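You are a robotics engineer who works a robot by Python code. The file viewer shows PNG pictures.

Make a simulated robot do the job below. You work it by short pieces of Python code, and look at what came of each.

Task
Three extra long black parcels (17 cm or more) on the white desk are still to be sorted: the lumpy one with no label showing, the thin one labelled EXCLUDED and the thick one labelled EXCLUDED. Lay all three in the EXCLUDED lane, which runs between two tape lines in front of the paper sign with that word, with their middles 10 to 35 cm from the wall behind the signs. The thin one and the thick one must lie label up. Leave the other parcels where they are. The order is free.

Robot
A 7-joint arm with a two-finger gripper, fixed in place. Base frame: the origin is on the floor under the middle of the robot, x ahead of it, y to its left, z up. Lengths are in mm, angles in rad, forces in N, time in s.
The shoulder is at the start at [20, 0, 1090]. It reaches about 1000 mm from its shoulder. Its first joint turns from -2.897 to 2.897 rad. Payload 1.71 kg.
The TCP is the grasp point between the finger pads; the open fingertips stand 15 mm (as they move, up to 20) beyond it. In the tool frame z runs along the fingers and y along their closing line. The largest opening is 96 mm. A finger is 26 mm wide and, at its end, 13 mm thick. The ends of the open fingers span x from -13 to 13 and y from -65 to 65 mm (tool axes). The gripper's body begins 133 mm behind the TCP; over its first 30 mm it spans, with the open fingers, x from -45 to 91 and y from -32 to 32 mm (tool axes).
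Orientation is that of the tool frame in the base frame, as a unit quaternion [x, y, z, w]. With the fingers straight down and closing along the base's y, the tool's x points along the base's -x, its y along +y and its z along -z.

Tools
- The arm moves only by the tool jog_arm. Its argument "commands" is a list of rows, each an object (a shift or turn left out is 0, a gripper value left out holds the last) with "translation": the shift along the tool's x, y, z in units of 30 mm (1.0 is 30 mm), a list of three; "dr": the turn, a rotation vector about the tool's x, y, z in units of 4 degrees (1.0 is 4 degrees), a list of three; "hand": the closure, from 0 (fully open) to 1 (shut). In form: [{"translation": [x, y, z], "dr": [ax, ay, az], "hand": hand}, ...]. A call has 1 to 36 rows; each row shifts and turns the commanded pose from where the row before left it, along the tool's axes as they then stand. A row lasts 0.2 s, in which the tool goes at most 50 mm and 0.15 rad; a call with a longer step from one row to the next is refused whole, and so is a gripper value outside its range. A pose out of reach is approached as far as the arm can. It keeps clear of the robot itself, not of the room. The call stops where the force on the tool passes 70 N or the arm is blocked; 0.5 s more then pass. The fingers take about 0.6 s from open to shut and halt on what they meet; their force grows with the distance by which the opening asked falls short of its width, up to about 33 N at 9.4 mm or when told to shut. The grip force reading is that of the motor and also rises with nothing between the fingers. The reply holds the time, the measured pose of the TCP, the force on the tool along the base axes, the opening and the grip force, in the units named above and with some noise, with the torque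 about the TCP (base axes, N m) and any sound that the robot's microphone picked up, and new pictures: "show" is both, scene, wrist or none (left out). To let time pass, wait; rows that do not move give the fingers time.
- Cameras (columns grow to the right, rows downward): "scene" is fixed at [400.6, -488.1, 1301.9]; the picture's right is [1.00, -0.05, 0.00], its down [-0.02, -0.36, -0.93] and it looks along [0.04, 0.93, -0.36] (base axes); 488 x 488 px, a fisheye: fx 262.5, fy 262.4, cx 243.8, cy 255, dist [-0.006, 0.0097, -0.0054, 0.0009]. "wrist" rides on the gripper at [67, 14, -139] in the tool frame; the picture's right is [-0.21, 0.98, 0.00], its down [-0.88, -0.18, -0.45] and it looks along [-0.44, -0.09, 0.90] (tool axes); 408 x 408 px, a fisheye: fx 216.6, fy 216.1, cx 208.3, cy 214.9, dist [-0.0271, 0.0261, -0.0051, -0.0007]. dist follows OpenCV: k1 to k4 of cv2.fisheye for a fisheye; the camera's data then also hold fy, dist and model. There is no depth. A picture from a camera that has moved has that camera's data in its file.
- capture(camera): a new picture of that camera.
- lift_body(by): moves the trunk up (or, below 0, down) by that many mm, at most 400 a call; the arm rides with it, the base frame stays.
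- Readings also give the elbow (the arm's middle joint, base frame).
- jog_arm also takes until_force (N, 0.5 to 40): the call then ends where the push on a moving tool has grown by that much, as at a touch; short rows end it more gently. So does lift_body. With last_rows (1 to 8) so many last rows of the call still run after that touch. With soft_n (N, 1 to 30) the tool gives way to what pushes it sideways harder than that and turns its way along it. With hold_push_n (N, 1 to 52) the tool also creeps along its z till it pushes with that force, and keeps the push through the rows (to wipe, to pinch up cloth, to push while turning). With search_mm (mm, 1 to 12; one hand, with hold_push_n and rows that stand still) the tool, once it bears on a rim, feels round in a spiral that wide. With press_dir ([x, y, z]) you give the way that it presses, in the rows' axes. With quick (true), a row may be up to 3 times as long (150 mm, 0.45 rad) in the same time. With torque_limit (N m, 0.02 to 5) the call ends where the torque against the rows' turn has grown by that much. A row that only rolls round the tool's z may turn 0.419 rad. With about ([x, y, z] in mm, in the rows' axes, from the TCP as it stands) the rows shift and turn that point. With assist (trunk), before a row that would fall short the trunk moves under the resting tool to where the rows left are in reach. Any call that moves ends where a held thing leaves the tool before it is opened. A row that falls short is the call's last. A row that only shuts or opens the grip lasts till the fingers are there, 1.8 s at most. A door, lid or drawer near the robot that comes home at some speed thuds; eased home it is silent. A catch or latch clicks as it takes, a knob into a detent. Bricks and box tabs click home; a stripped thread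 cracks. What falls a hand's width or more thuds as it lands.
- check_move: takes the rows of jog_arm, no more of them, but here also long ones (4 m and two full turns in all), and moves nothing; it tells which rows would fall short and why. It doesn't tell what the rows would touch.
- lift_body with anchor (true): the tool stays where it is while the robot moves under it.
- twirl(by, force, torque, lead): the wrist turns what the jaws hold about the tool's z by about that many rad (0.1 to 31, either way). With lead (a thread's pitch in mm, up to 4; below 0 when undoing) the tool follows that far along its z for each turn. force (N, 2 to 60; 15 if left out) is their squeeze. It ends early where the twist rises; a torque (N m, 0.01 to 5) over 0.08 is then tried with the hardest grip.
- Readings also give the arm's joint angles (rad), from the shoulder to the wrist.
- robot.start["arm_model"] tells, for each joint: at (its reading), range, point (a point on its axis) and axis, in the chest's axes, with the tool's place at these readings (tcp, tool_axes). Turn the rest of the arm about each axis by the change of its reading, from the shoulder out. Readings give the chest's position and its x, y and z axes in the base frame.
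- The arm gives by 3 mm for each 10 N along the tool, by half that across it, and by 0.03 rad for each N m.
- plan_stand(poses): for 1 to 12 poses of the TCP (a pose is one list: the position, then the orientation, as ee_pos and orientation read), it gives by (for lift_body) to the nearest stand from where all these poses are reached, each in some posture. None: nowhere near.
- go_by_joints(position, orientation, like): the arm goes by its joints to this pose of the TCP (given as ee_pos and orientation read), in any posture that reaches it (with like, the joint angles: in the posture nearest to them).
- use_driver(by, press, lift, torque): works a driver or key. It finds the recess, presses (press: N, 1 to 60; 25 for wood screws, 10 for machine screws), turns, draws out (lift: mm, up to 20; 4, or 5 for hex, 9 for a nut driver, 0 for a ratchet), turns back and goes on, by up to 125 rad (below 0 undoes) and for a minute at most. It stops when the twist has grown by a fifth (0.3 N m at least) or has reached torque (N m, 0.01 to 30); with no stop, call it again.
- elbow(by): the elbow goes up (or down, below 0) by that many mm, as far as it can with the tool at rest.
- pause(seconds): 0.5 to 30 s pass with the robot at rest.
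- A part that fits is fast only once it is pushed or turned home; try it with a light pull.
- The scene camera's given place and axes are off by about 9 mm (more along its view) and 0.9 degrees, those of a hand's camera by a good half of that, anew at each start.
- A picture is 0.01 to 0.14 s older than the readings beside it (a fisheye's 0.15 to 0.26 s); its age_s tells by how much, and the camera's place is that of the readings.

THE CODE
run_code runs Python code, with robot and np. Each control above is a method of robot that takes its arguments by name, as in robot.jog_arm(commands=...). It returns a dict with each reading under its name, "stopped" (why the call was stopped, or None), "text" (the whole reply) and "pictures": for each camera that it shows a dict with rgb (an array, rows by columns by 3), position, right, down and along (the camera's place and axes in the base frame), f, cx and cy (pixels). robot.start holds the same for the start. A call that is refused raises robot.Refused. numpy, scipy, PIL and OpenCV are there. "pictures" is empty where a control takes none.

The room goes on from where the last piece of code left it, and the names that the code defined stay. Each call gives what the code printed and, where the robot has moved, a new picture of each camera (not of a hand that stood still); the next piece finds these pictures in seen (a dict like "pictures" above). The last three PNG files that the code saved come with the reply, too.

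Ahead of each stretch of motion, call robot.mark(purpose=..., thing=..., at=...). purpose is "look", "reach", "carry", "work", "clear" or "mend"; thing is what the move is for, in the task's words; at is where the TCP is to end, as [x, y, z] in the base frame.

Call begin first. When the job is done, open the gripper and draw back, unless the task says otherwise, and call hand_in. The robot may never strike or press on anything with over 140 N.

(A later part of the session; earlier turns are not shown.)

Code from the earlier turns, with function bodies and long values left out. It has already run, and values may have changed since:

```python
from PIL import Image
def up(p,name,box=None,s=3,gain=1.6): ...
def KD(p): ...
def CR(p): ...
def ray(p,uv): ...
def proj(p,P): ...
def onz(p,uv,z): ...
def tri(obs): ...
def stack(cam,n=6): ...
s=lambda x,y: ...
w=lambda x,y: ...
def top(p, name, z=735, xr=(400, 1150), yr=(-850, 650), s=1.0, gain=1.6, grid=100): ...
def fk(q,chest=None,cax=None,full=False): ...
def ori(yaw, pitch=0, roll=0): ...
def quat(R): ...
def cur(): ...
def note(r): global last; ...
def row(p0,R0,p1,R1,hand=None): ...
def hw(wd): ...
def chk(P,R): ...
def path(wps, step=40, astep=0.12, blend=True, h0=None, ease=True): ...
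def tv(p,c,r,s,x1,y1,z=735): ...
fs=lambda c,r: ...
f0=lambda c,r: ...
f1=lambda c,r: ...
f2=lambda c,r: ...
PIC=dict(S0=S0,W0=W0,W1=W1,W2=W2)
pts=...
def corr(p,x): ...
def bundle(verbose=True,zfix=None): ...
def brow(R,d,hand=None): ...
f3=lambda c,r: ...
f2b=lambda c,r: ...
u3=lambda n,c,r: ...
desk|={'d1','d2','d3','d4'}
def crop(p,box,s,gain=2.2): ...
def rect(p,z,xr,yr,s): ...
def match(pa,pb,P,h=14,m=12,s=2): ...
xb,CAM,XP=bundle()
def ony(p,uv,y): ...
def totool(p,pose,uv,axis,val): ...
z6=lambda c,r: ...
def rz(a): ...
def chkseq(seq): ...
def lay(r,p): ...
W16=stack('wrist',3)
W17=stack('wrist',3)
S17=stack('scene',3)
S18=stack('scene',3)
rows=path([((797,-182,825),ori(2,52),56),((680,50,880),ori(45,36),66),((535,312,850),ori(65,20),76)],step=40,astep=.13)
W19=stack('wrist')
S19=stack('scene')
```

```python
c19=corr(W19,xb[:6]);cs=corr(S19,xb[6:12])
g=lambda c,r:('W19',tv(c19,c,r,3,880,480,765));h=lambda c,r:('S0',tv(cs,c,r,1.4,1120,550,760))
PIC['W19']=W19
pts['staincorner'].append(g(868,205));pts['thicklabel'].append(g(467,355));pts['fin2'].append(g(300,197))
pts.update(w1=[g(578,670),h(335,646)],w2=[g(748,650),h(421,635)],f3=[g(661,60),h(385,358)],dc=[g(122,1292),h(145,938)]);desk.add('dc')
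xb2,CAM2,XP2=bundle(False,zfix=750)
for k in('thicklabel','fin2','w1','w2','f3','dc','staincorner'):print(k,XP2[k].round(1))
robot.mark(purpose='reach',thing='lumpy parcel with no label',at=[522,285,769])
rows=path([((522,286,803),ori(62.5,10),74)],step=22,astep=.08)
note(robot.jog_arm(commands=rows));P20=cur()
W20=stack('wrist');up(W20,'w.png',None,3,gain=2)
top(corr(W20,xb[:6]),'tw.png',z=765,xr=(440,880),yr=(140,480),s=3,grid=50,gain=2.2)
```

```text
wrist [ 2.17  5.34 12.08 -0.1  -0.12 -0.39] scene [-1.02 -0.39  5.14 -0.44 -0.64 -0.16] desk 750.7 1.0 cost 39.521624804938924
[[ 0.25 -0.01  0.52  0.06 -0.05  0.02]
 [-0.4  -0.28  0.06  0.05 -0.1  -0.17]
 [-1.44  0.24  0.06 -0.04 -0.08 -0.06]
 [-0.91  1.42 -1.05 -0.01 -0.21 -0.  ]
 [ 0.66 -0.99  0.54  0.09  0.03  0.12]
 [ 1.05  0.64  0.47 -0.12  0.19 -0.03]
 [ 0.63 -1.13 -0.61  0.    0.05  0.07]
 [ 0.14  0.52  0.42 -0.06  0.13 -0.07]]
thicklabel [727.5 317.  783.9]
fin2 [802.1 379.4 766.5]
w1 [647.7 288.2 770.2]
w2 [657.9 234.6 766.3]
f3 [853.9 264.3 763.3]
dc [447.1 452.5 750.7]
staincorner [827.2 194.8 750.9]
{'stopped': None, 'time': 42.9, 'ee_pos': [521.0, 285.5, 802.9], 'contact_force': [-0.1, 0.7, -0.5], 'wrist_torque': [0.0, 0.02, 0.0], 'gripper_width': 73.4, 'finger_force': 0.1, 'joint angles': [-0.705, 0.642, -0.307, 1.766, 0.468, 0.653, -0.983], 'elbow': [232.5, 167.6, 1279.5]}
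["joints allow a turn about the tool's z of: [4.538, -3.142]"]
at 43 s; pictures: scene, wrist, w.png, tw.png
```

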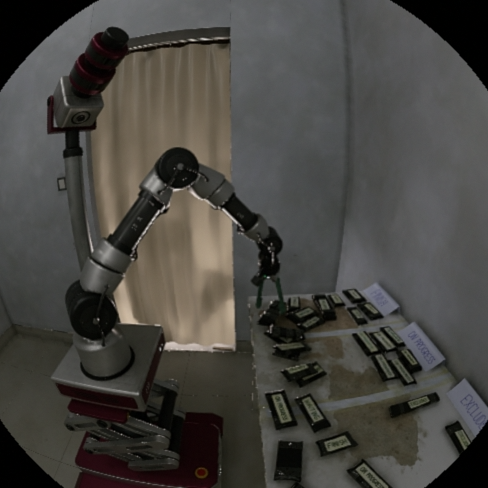

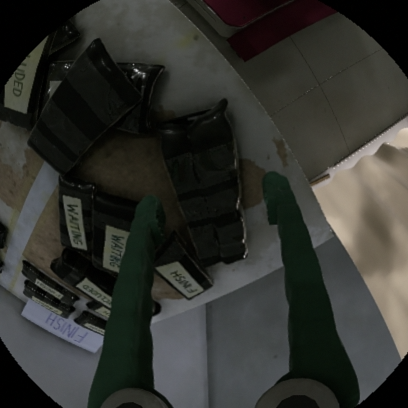

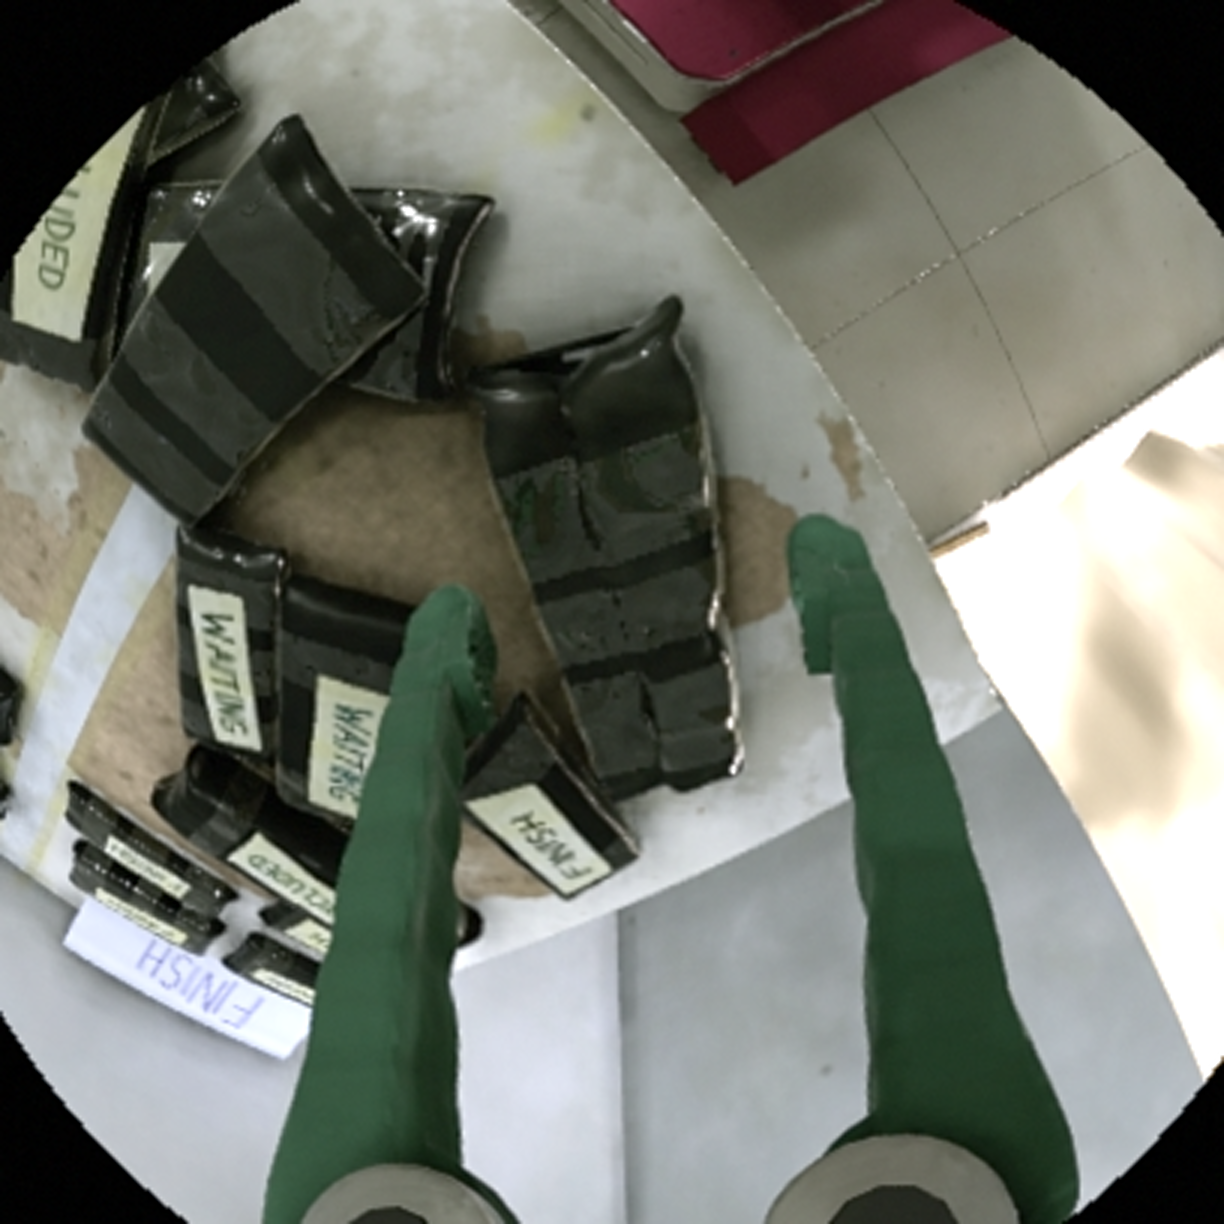

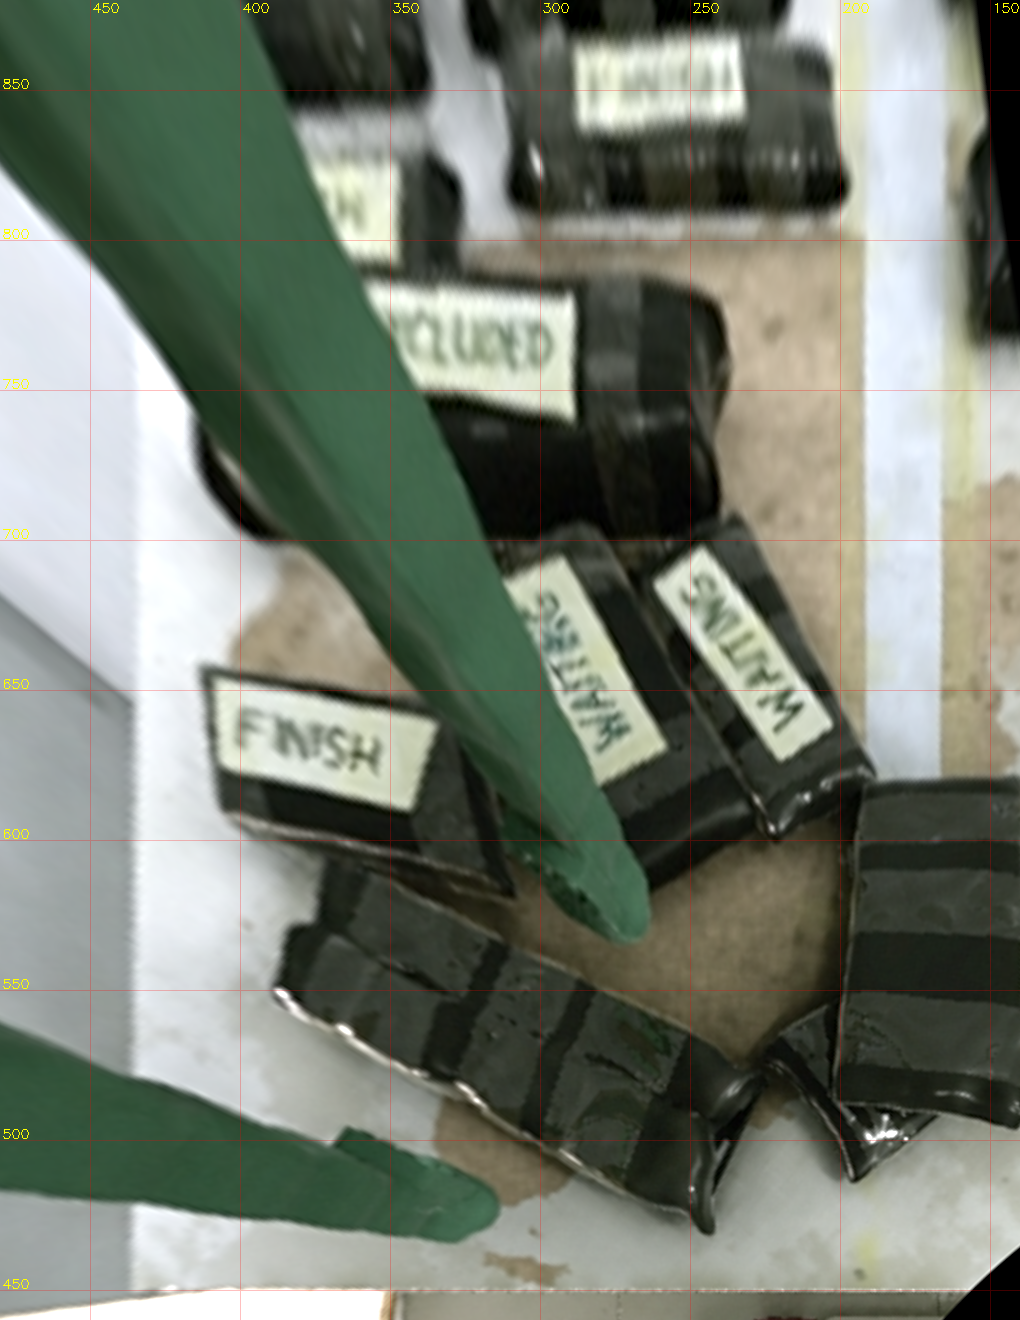

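```python
robot.mark(purpose='reach',thing='lumpy parcel with no label',at=[519,281,769])
p,R=cur();d=np.array([519,281,779])-p
rows=[brow(R,[d[0]/2,d[1]/2,d[2]/5],hw(69))]*2+[brow(R,[0,0,d[2]/5])]*3+[brow(R,[0,0,-2.5])]*7
note(robot.jog_arm(commands=rows,until_force=2.5));P21=cur()
W21=stack('wrist',3);up(W21,'w.png',None,3,gain=2)
```

```text
{'stopped': "stopped in row 11: the force on the tool changed by as much as was asked; the commanded pose now lies on the row's line, as far along as the tool got", 'time': 45.5, 'ee_pos': [520.6, 281.0, 768.7], 'contact_force': [-0.2, 0.1, -0.1], 'wrist_torque': [0.02, 0.0, -0.03], 'gripper_width': 69.2, 'finger_force': 0.1, 'joint angles': [-0.668, 0.689, -0.265, 1.791, 0.494, 0.579, -1.023], 'elbow': [252.2, 170.7, 1265.4]}
["joints allow a turn about the tool's z of: [4.538, -3.316]", "stopped in row 11: the force on the tool changed by as much as was asked; the commanded pose now lies on the row's line, as far along as the tool got"]
at 46 s; pictures: scene, wrist, w.png
```

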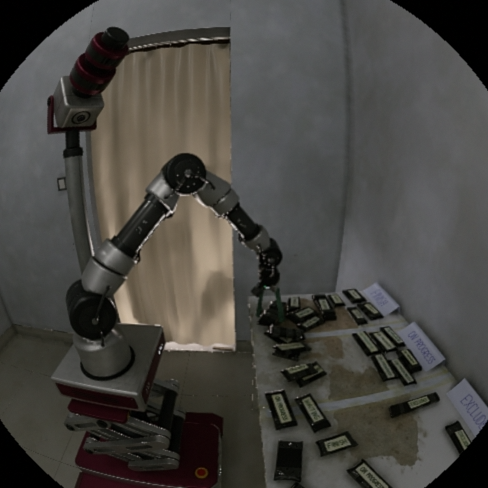

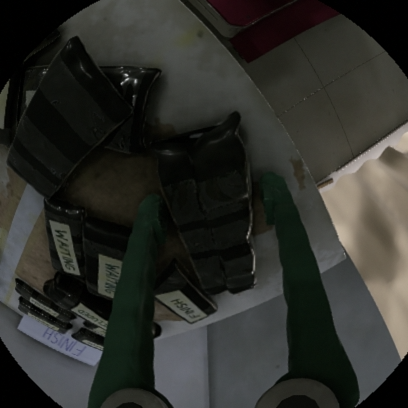

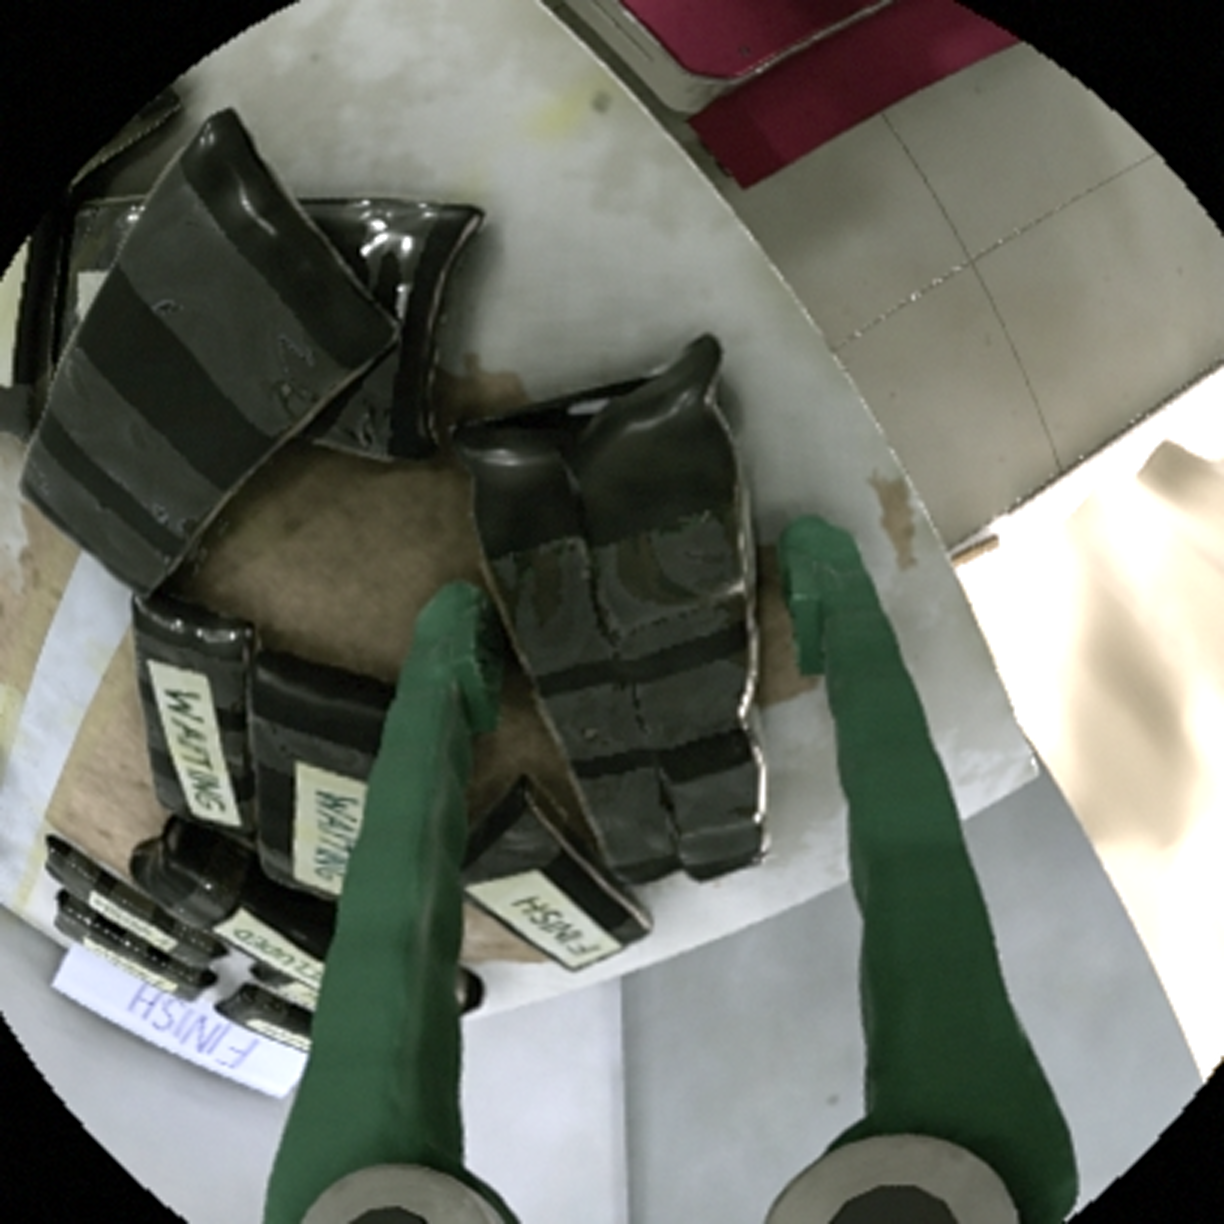

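```python
note(robot.jog_arm(commands=[{'hand':hw(49)},{}]));P22=cur()
W22=stack('wrist',3)
Image.fromarray(crop(W22,(125,100,295,305),5,2.8)).save('b.png')
```

```text
{'stopped': None, 'time': 46.5, 'ee_pos': [519.6, 281.0, 771.0], 'contact_force': [1.7, -0.9, 2.5], 'wrist_torque': [-0.05, -0.1, -0.02], 'gripper_width': 52.9, 'finger_force': 8.9, 'joint angles': [-0.67, 0.686, -0.267, 1.792, 0.492, 0.579, -1.021], 'elbow': [247.8, 169.4, 1264.5]}
['mean force: [0.62, -0.78, 1.78]', "joints allow a turn about the tool's z of: [4.538, -3.316]"]
at 47 s; pictures: scene, wrist, b.png
```

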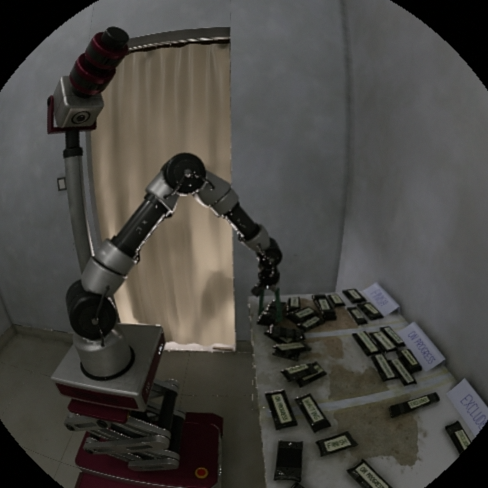

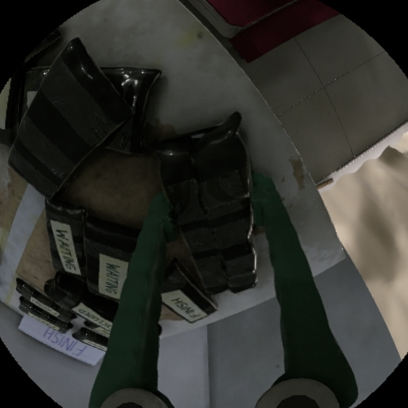

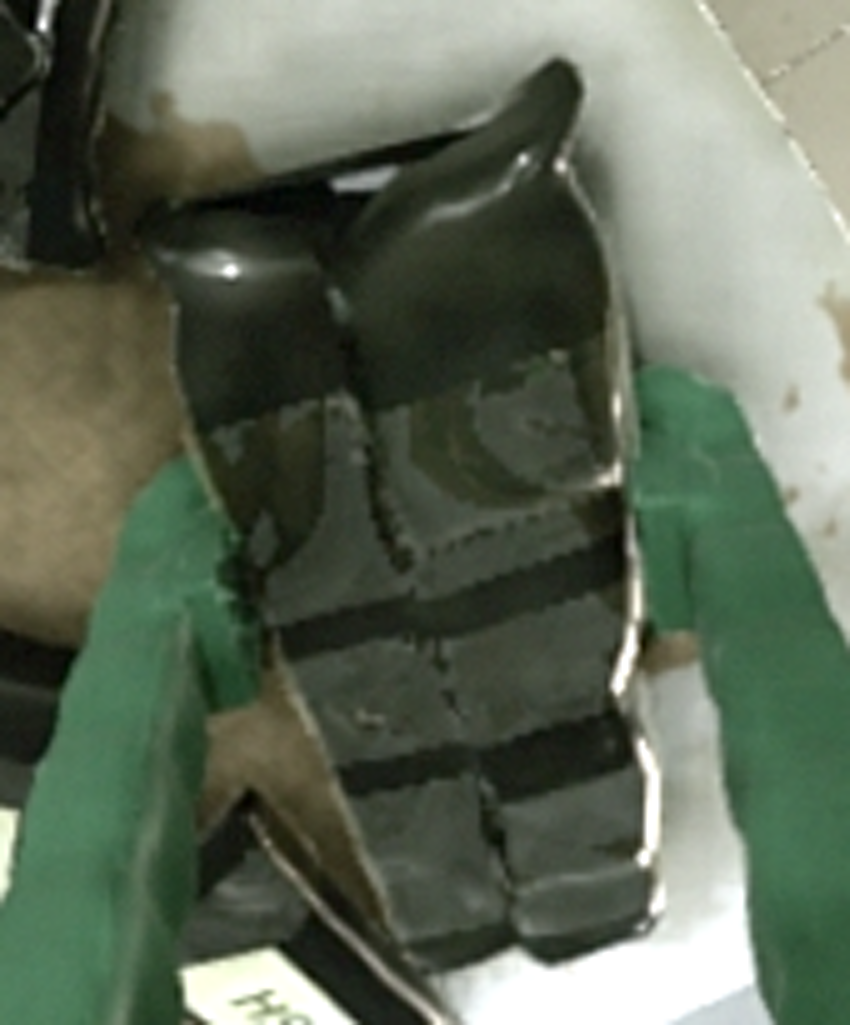

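```python
robot.mark(purpose='carry',thing='lumpy parcel with no label',at=[742,-255,771])
p,R=cur()
note(robot.jog_arm(commands=[{'hand':hw(45.5)},brow(R,[0,0,5]),brow(R,[0,0,12]),brow(R,[0,0,12])]));P23=cur()
W23=stack('wrist',3)
Image.fromarray(np.hstack([crop(q,(125,100,295,305),4,2.8) for q in(W22,W23)])).save('b.png')
```

```text
{'stopped': None, 'time': 48.0, 'ee_pos': [517.8, 280.1, 797.9], 'contact_force': [0.7, -0.2, 0.0], 'wrist_torque': [-0.01, 0.03, -0.01], 'gripper_width': 52.9, 'finger_force': 21.5, 'joint angles': [-0.689, 0.639, -0.29, 1.782, 0.459, 0.637, -0.984], 'elbow': [236.6, 162.2, 1281.4]}
["joints allow a turn about the tool's z of: [4.538, -3.316]"]
at 48 s; pictures: scene, wrist, b.png
```

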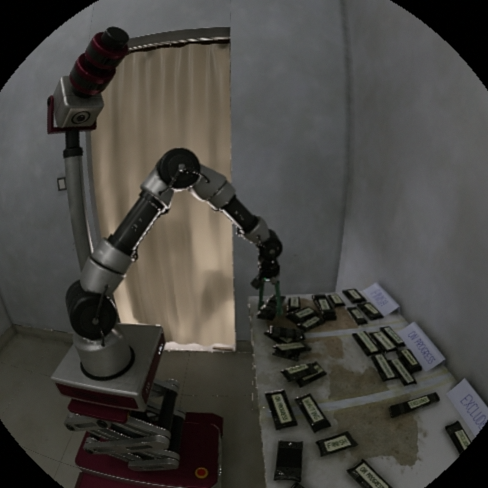

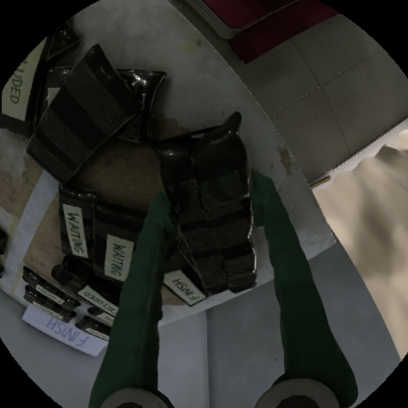

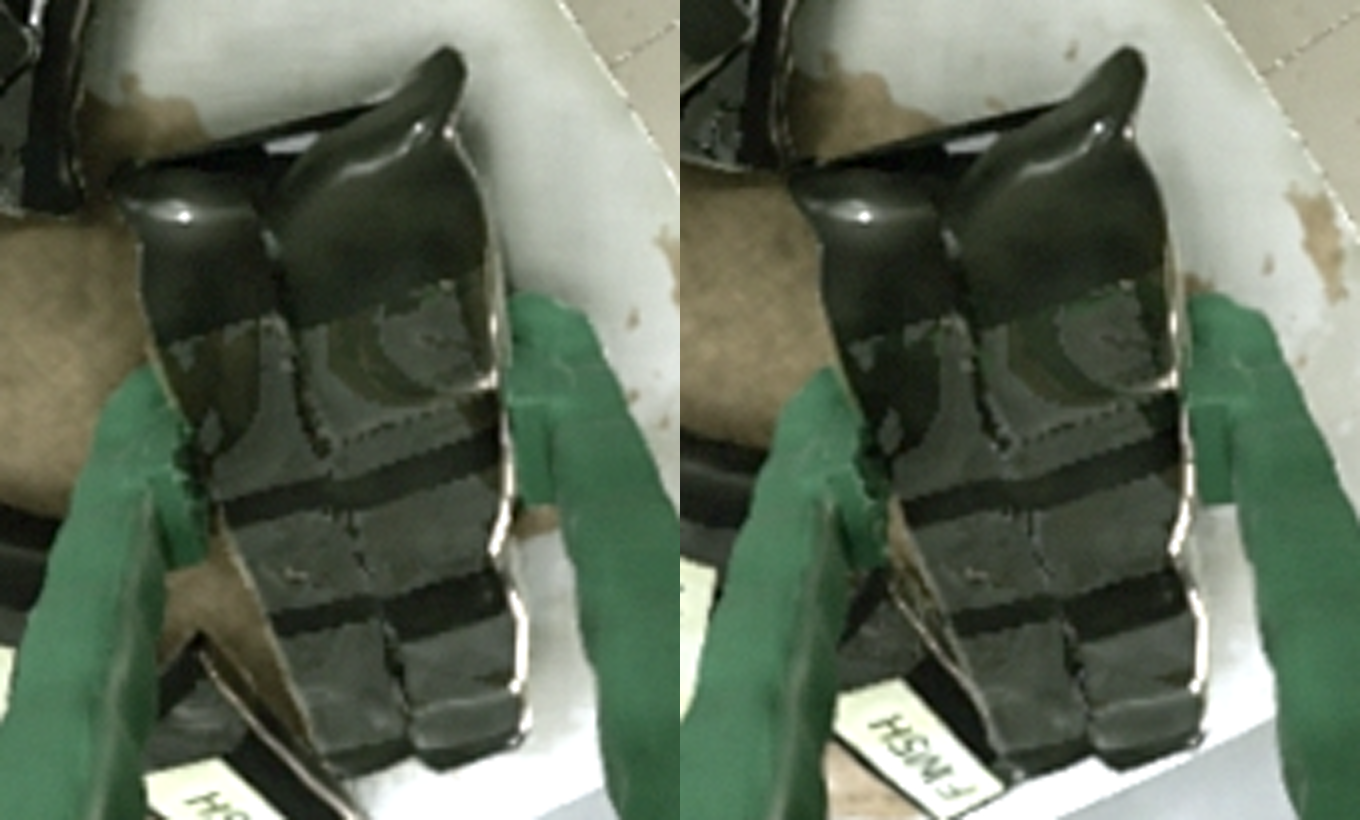

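```python
rows=path([((528,272,848),ori(61,10)),((665,60,852),ori(34,10)),((738,-228,835),ori(2,10)),((742,-250,792),ori(0,10))],step=36,astep=.12)
print(len(rows),robot.check_move(commands=rows)['text'])
note(robot.jog_arm(commands=rows));P24=cur()
W24=stack('wrist');up(W24,'w.png',None,3,gain=1.8)
top(corr(W24,xb[:6]),'tw.png',z=755,xr=(560,1100),yr=(-520,-80),s=2.4,grid=50)
```

```text
20 every row is in reach
{'stopped': None, 'time': 52.5, 'ee_pos': [739.7, -249.3, 793.1], 'contact_force': [-0.1, 0.3, -1.2], 'wrist_torque': [-0.02, 0.01, 0.01], 'gripper_width': 52.9, 'finger_force': 21.7, 'joint angles': [0.168, 1.127, -0.543, 0.834, 0.625, 1.124, -0.616], 'elbow': [391.4, -84.2, 1120.4]}
["joints allow a turn about the tool's z of: [3.665, -2.618]"]
at 52 s; pictures: scene, wrist, w.png, tw.png
```

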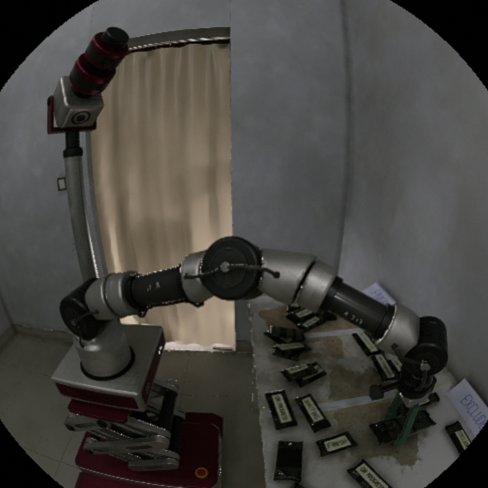

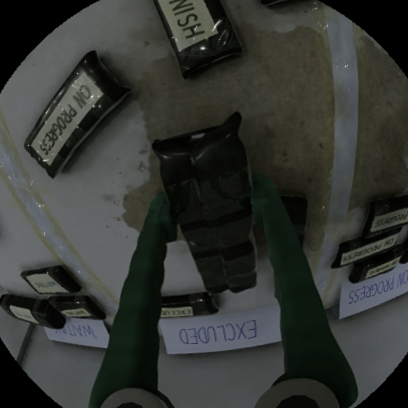

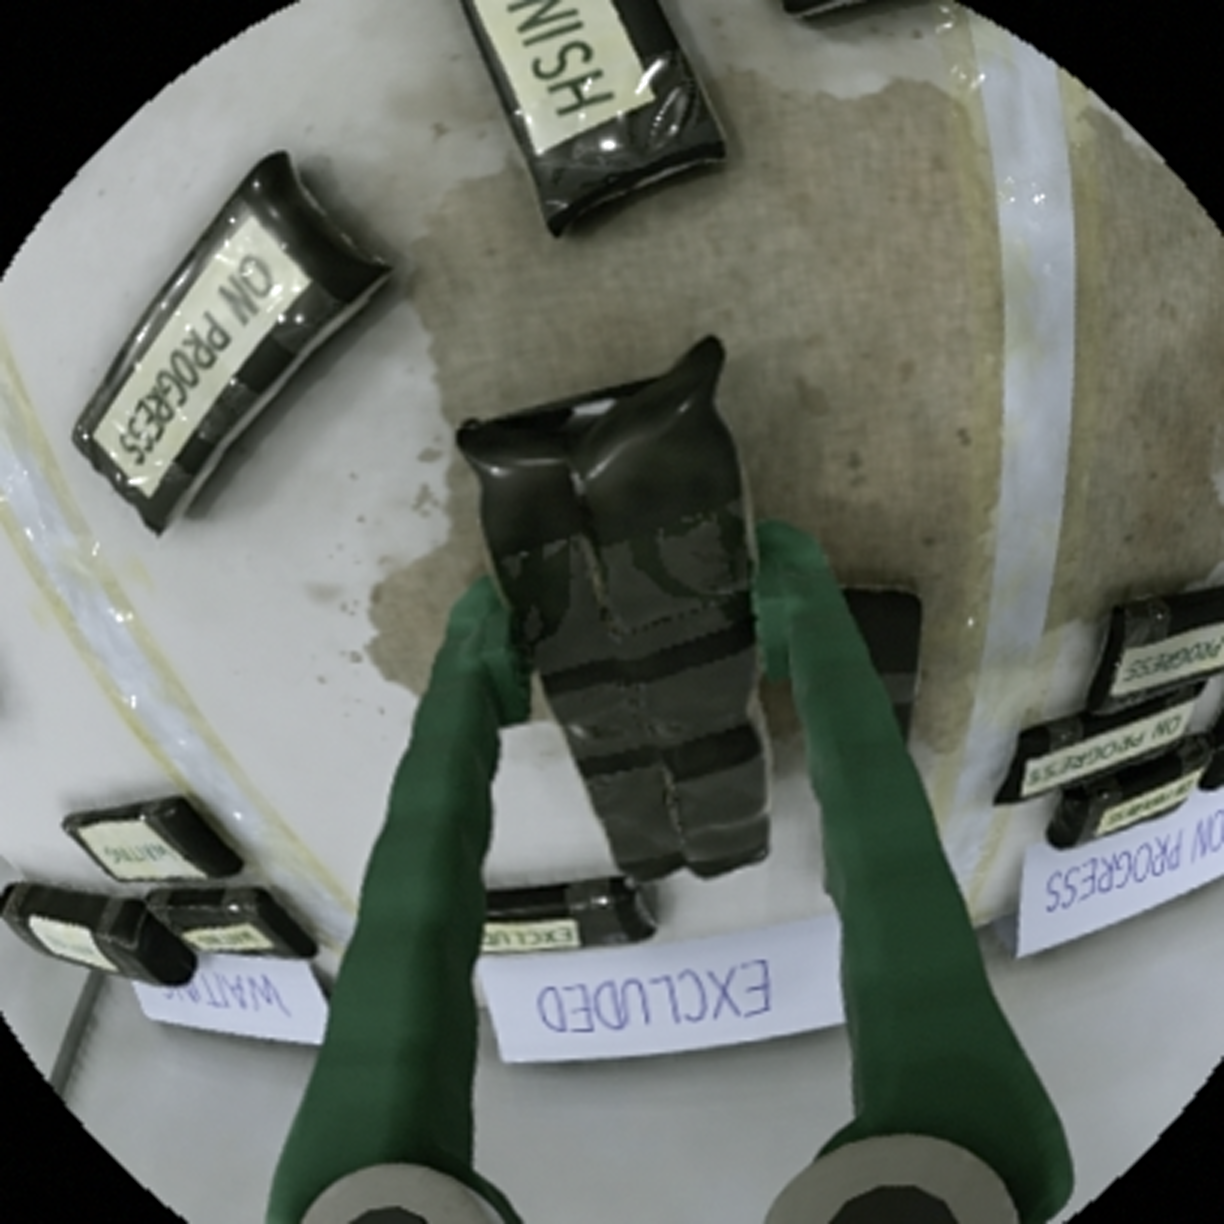

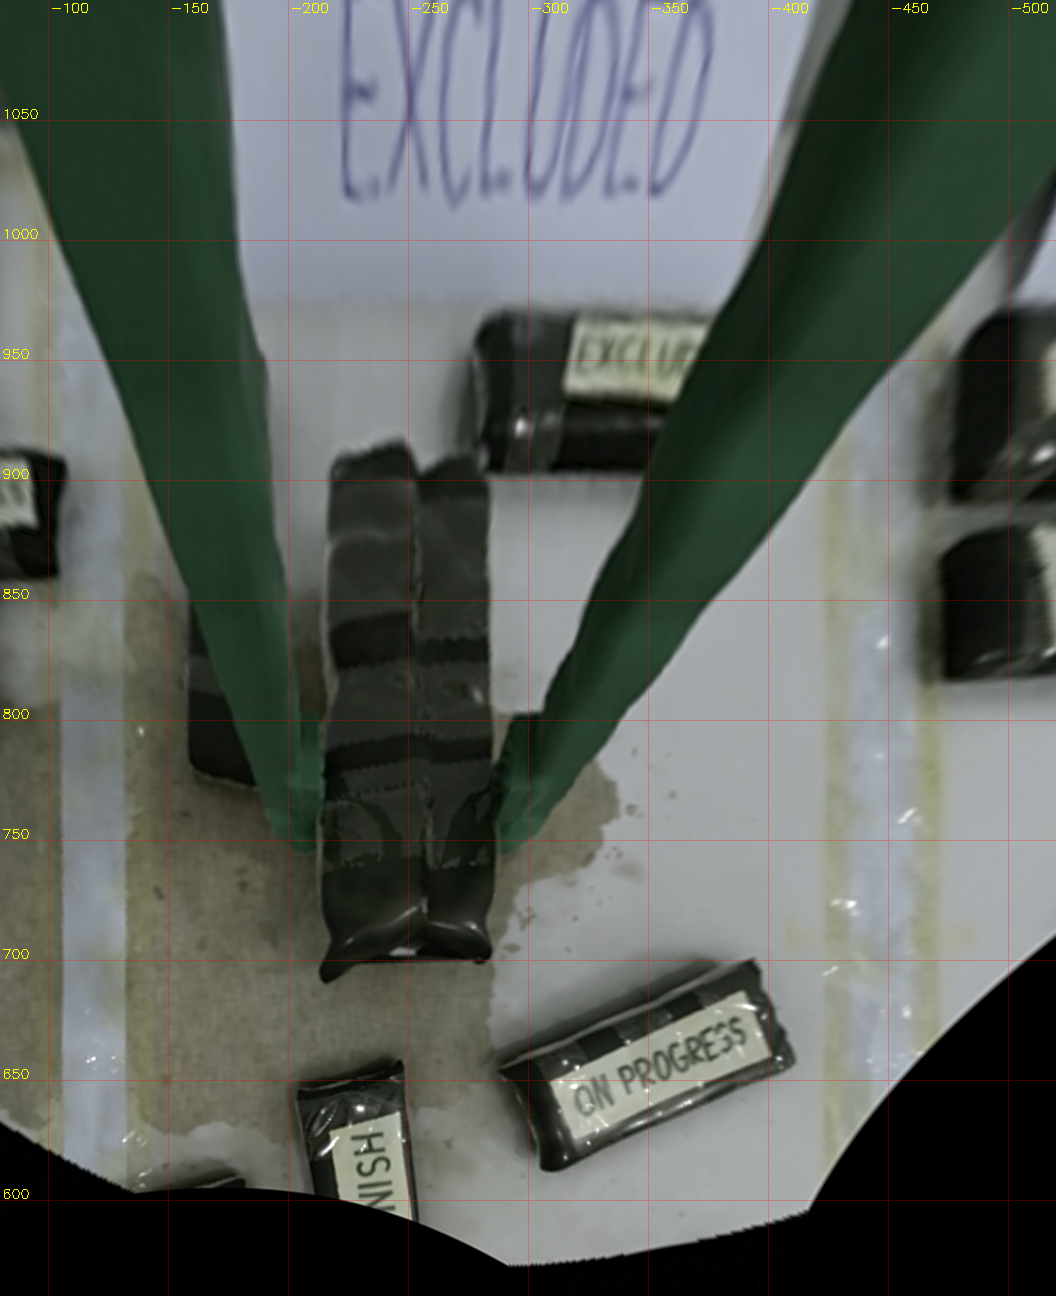

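```python
p,R=cur()
rows=[brow(R,[0,0,-5])]*3+[brow(R,[0,0,-2.5])]*6
r=note(robot.jog_arm(commands=rows,until_force=2.5))
if r['stopped'] and r['ee_pos'][2]<777:
    robot.mark(purpose='clear',thing='lumpy parcel with no label',at=[735,-245,830])
    note(robot.jog_arm(commands=[{'hand':hw(68)}]))
W25=stack('wrist',3);up(W25,'w.png',None,2,gain=1.8)
```

```text
{'stopped': "stopped in row 8: the force on the tool changed by as much as was asked; the commanded pose now lies on the row's line, as far along as the tool got", 'time': 54.5, 'ee_pos': [741.4, -249.5, 770.0], 'contact_force': [1.0, 0.4, 1.0], 'wrist_torque': [0.01, 0.05, -0.03], 'gripper_width': 52.9, 'finger_force': 21.5, 'joint angles': [0.173, 1.155, -0.529, 0.838, 0.627, 1.089, -0.621], 'elbow': [394.3, -84.3, 1108.7]}
["joints allow a turn about the tool's z of: [3.665, -2.618]", "stopped in row 8: the force on the tool changed by as much as was asked; the commanded pose now lies on the row's line, as far along as the tool got"]
{'stopped': None, 'time': 55.1, 'ee_pos': [742.5, -248.9, 770.3], 'contact_force': [0.3, 0.4, 0.0], 'wrist_torque': [0.05, -0.01, 0.01], 'gripper_width': 67.4, 'finger_force': 0.0, 'joint angles': [0.171, 1.159, -0.529, 0.833, 0.627, 1.094, -0.618], 'elbow': [389.9, -83.1, 1110.0]}
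['mean force: [0.2, 0.07, 0.46]', "joints allow a turn about the tool's z of: [3.665, -2.618]"]
at 55 s; pictures: scene, wrist, w.png
```

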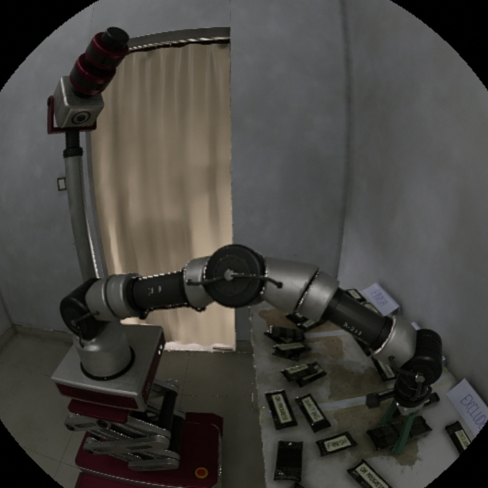

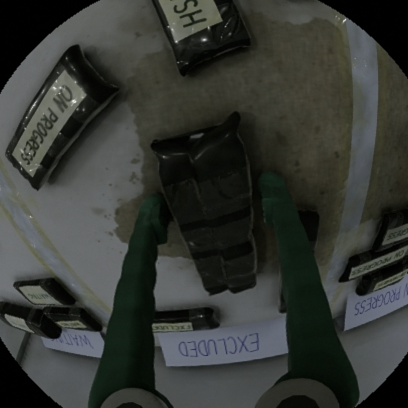

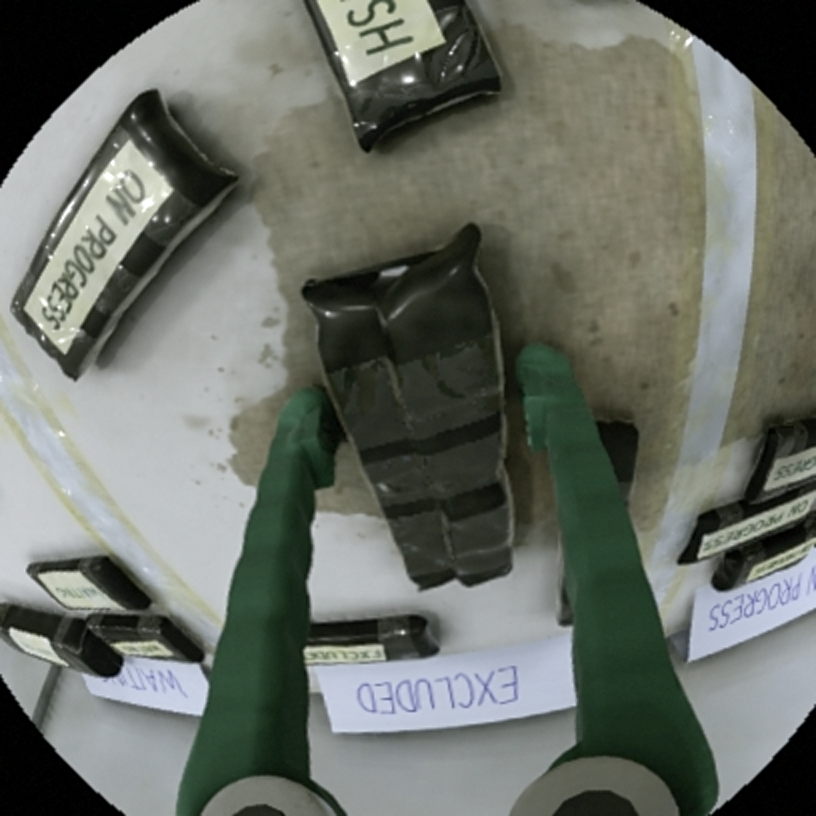

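```python
robot.mark(purpose='reach',thing='thick parcel labelled EXCLUDED',at=[730,330,835])
rows=path([((738,-249,830),ori(0,11),68),((715,60,860),ori(50,19,-2),72),((730,330,835),ori(88,26,-5),72)],step=40,astep=.13)
print(len(rows),robot.check_move(commands=rows)['text'])
note(robot.jog_arm(commands=rows));P26=cur()
W26=stack('wrist');S26=stack('scene');up(W26,'w.png',None,3,gain=2)
top(corr(W26,xb[:6]),'tw.png',z=768,xr=(600,880),yr=(180,480),s=4,grid=50,gain=2.2)
top(corr(S26,xb[6:12]),'ts.png',z=760,xr=(420,1120),yr=(-450,550),s=1.4,grid=50)
```

```text
18 every row is in reach
{'stopped': None, 'time': 59.3, 'ee_pos': [727.9, 327.4, 834.1], 'contact_force': [-0.2, 0.6, 0.6], 'wrist_torque': [0.0, 0.02, -0.01], 'gripper_width': 70.4, 'finger_force': 0.1, 'joint angles': [-0.326, 1.049, -0.028, 0.843, 0.482, 1.042, -1.445], 'elbow': [369.7, 117.5, 1147.2]}
["joints allow a turn about the tool's z of: [4.538, -1.745]"]
at 59 s; pictures: scene, wrist, w.png, tw.png, ts.png
```

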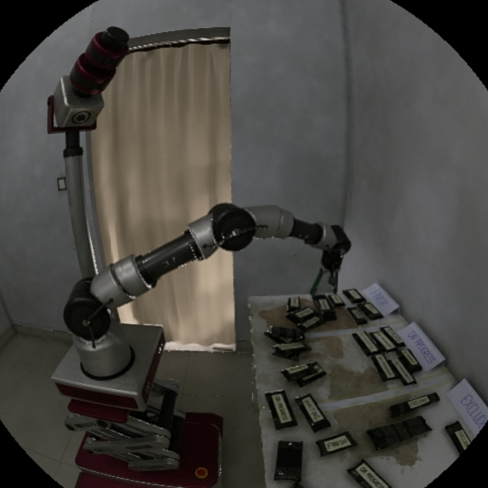

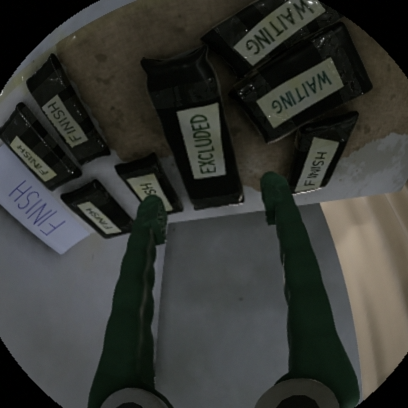

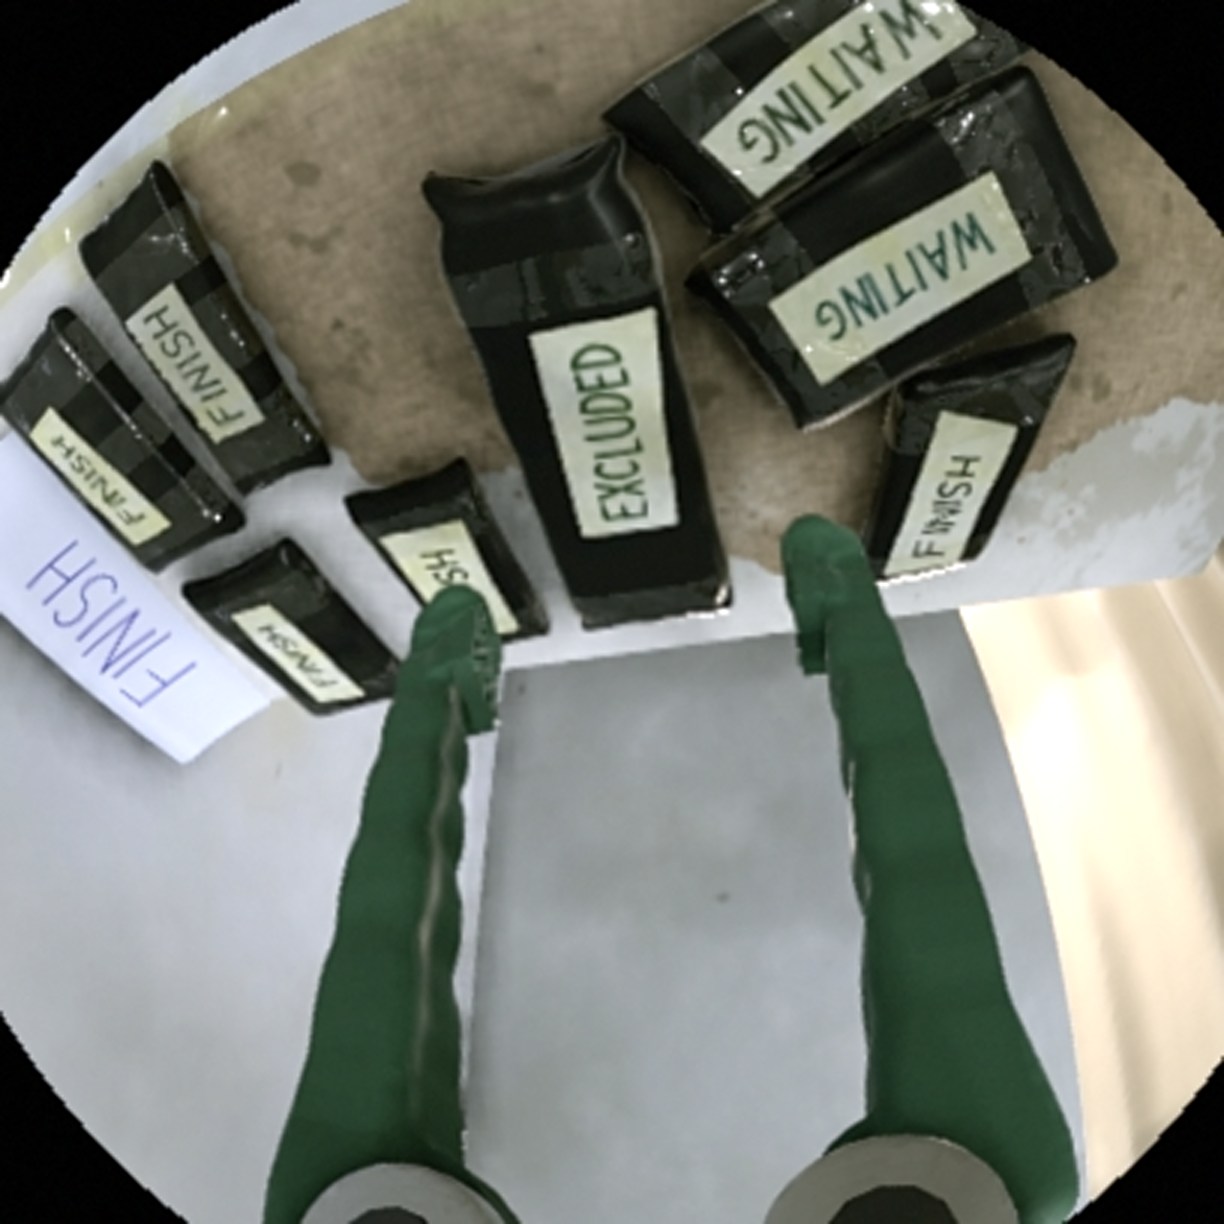

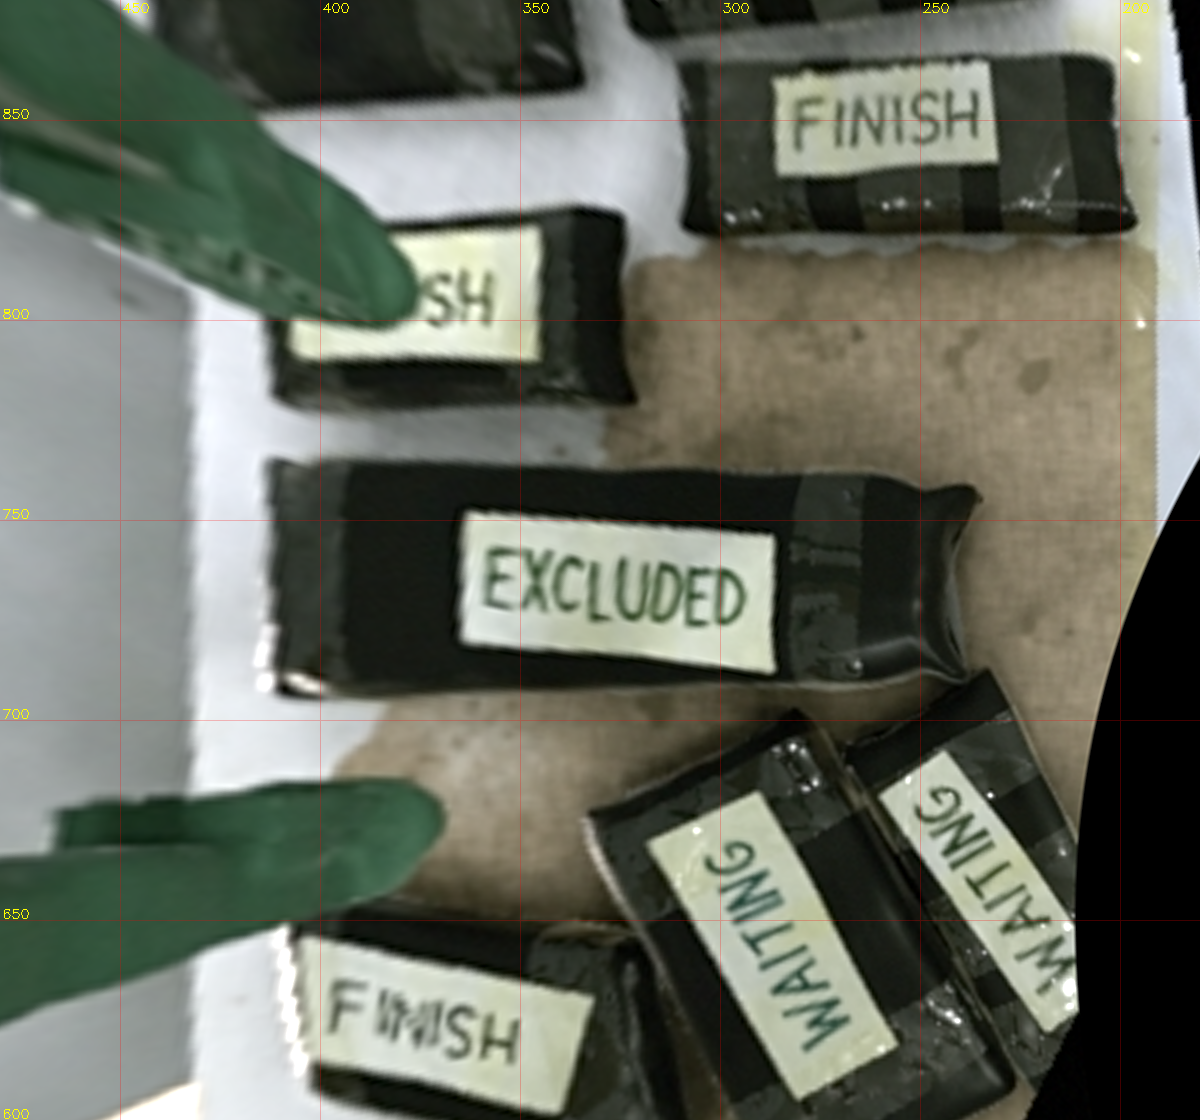

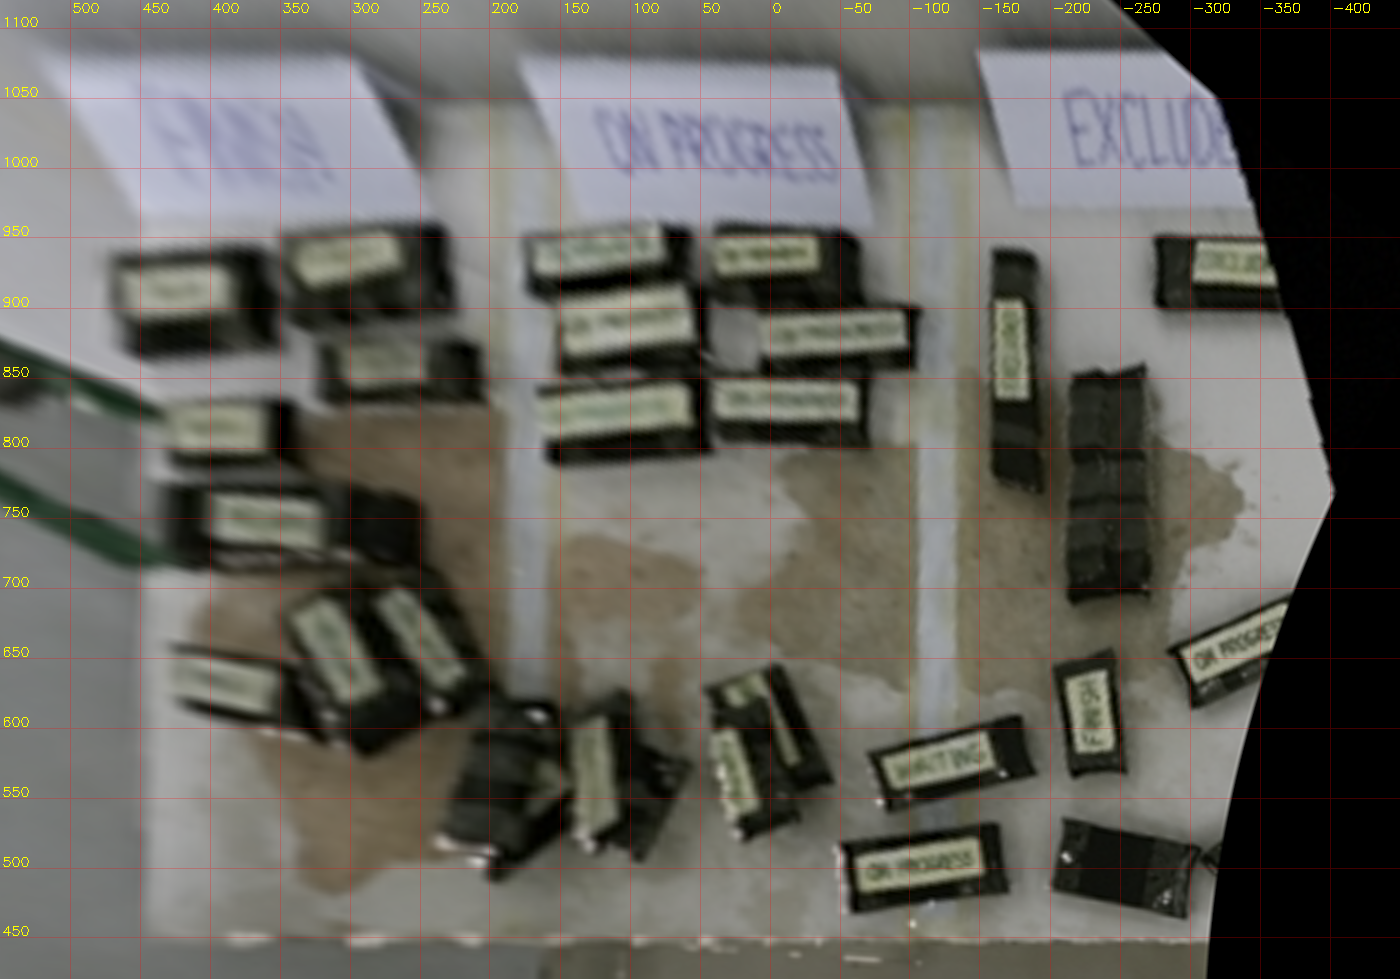

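```python
robot.mark(purpose='reach',thing='thick parcel labelled EXCLUDED',at=[733,323,776])
Rt=ori(90,28,-3)
rows=path([((733.5,323,812),Rt,64)],step=15,astep=.05)
print(robot.check_move(commands=rows)['text'],chk((733.5,323,775),Rt))
note(robot.jog_arm(commands=rows));P27=cur()
W27=stack('wrist',3);up(W27,'w.png',None,3,gain=2)
top(corr(W27,xb[:6]),'tw.png',z=778,xr=(600,880),yr=(180,480),s=4,grid=50,gain=2.2)
```

```text
every row is in reach every row is in reach
{'stopped': None, 'time': 60.3, 'ee_pos': [735.1, 324.9, 812.7], 'contact_force': [0.5, 1.0, -0.7], 'wrist_torque': [0.02, 0.03, 0.01], 'gripper_width': 64.0, 'finger_force': 0.1, 'joint angles': [-0.284, 1.136, 0.007, 0.731, 0.497, 1.112, -1.485], 'elbow': [384.1, 108.3, 1114.2]}
["joints allow a turn about the tool's z of: [4.538, -1.571]"]
at 60 s; pictures: scene, wrist, w.png, tw.png
```

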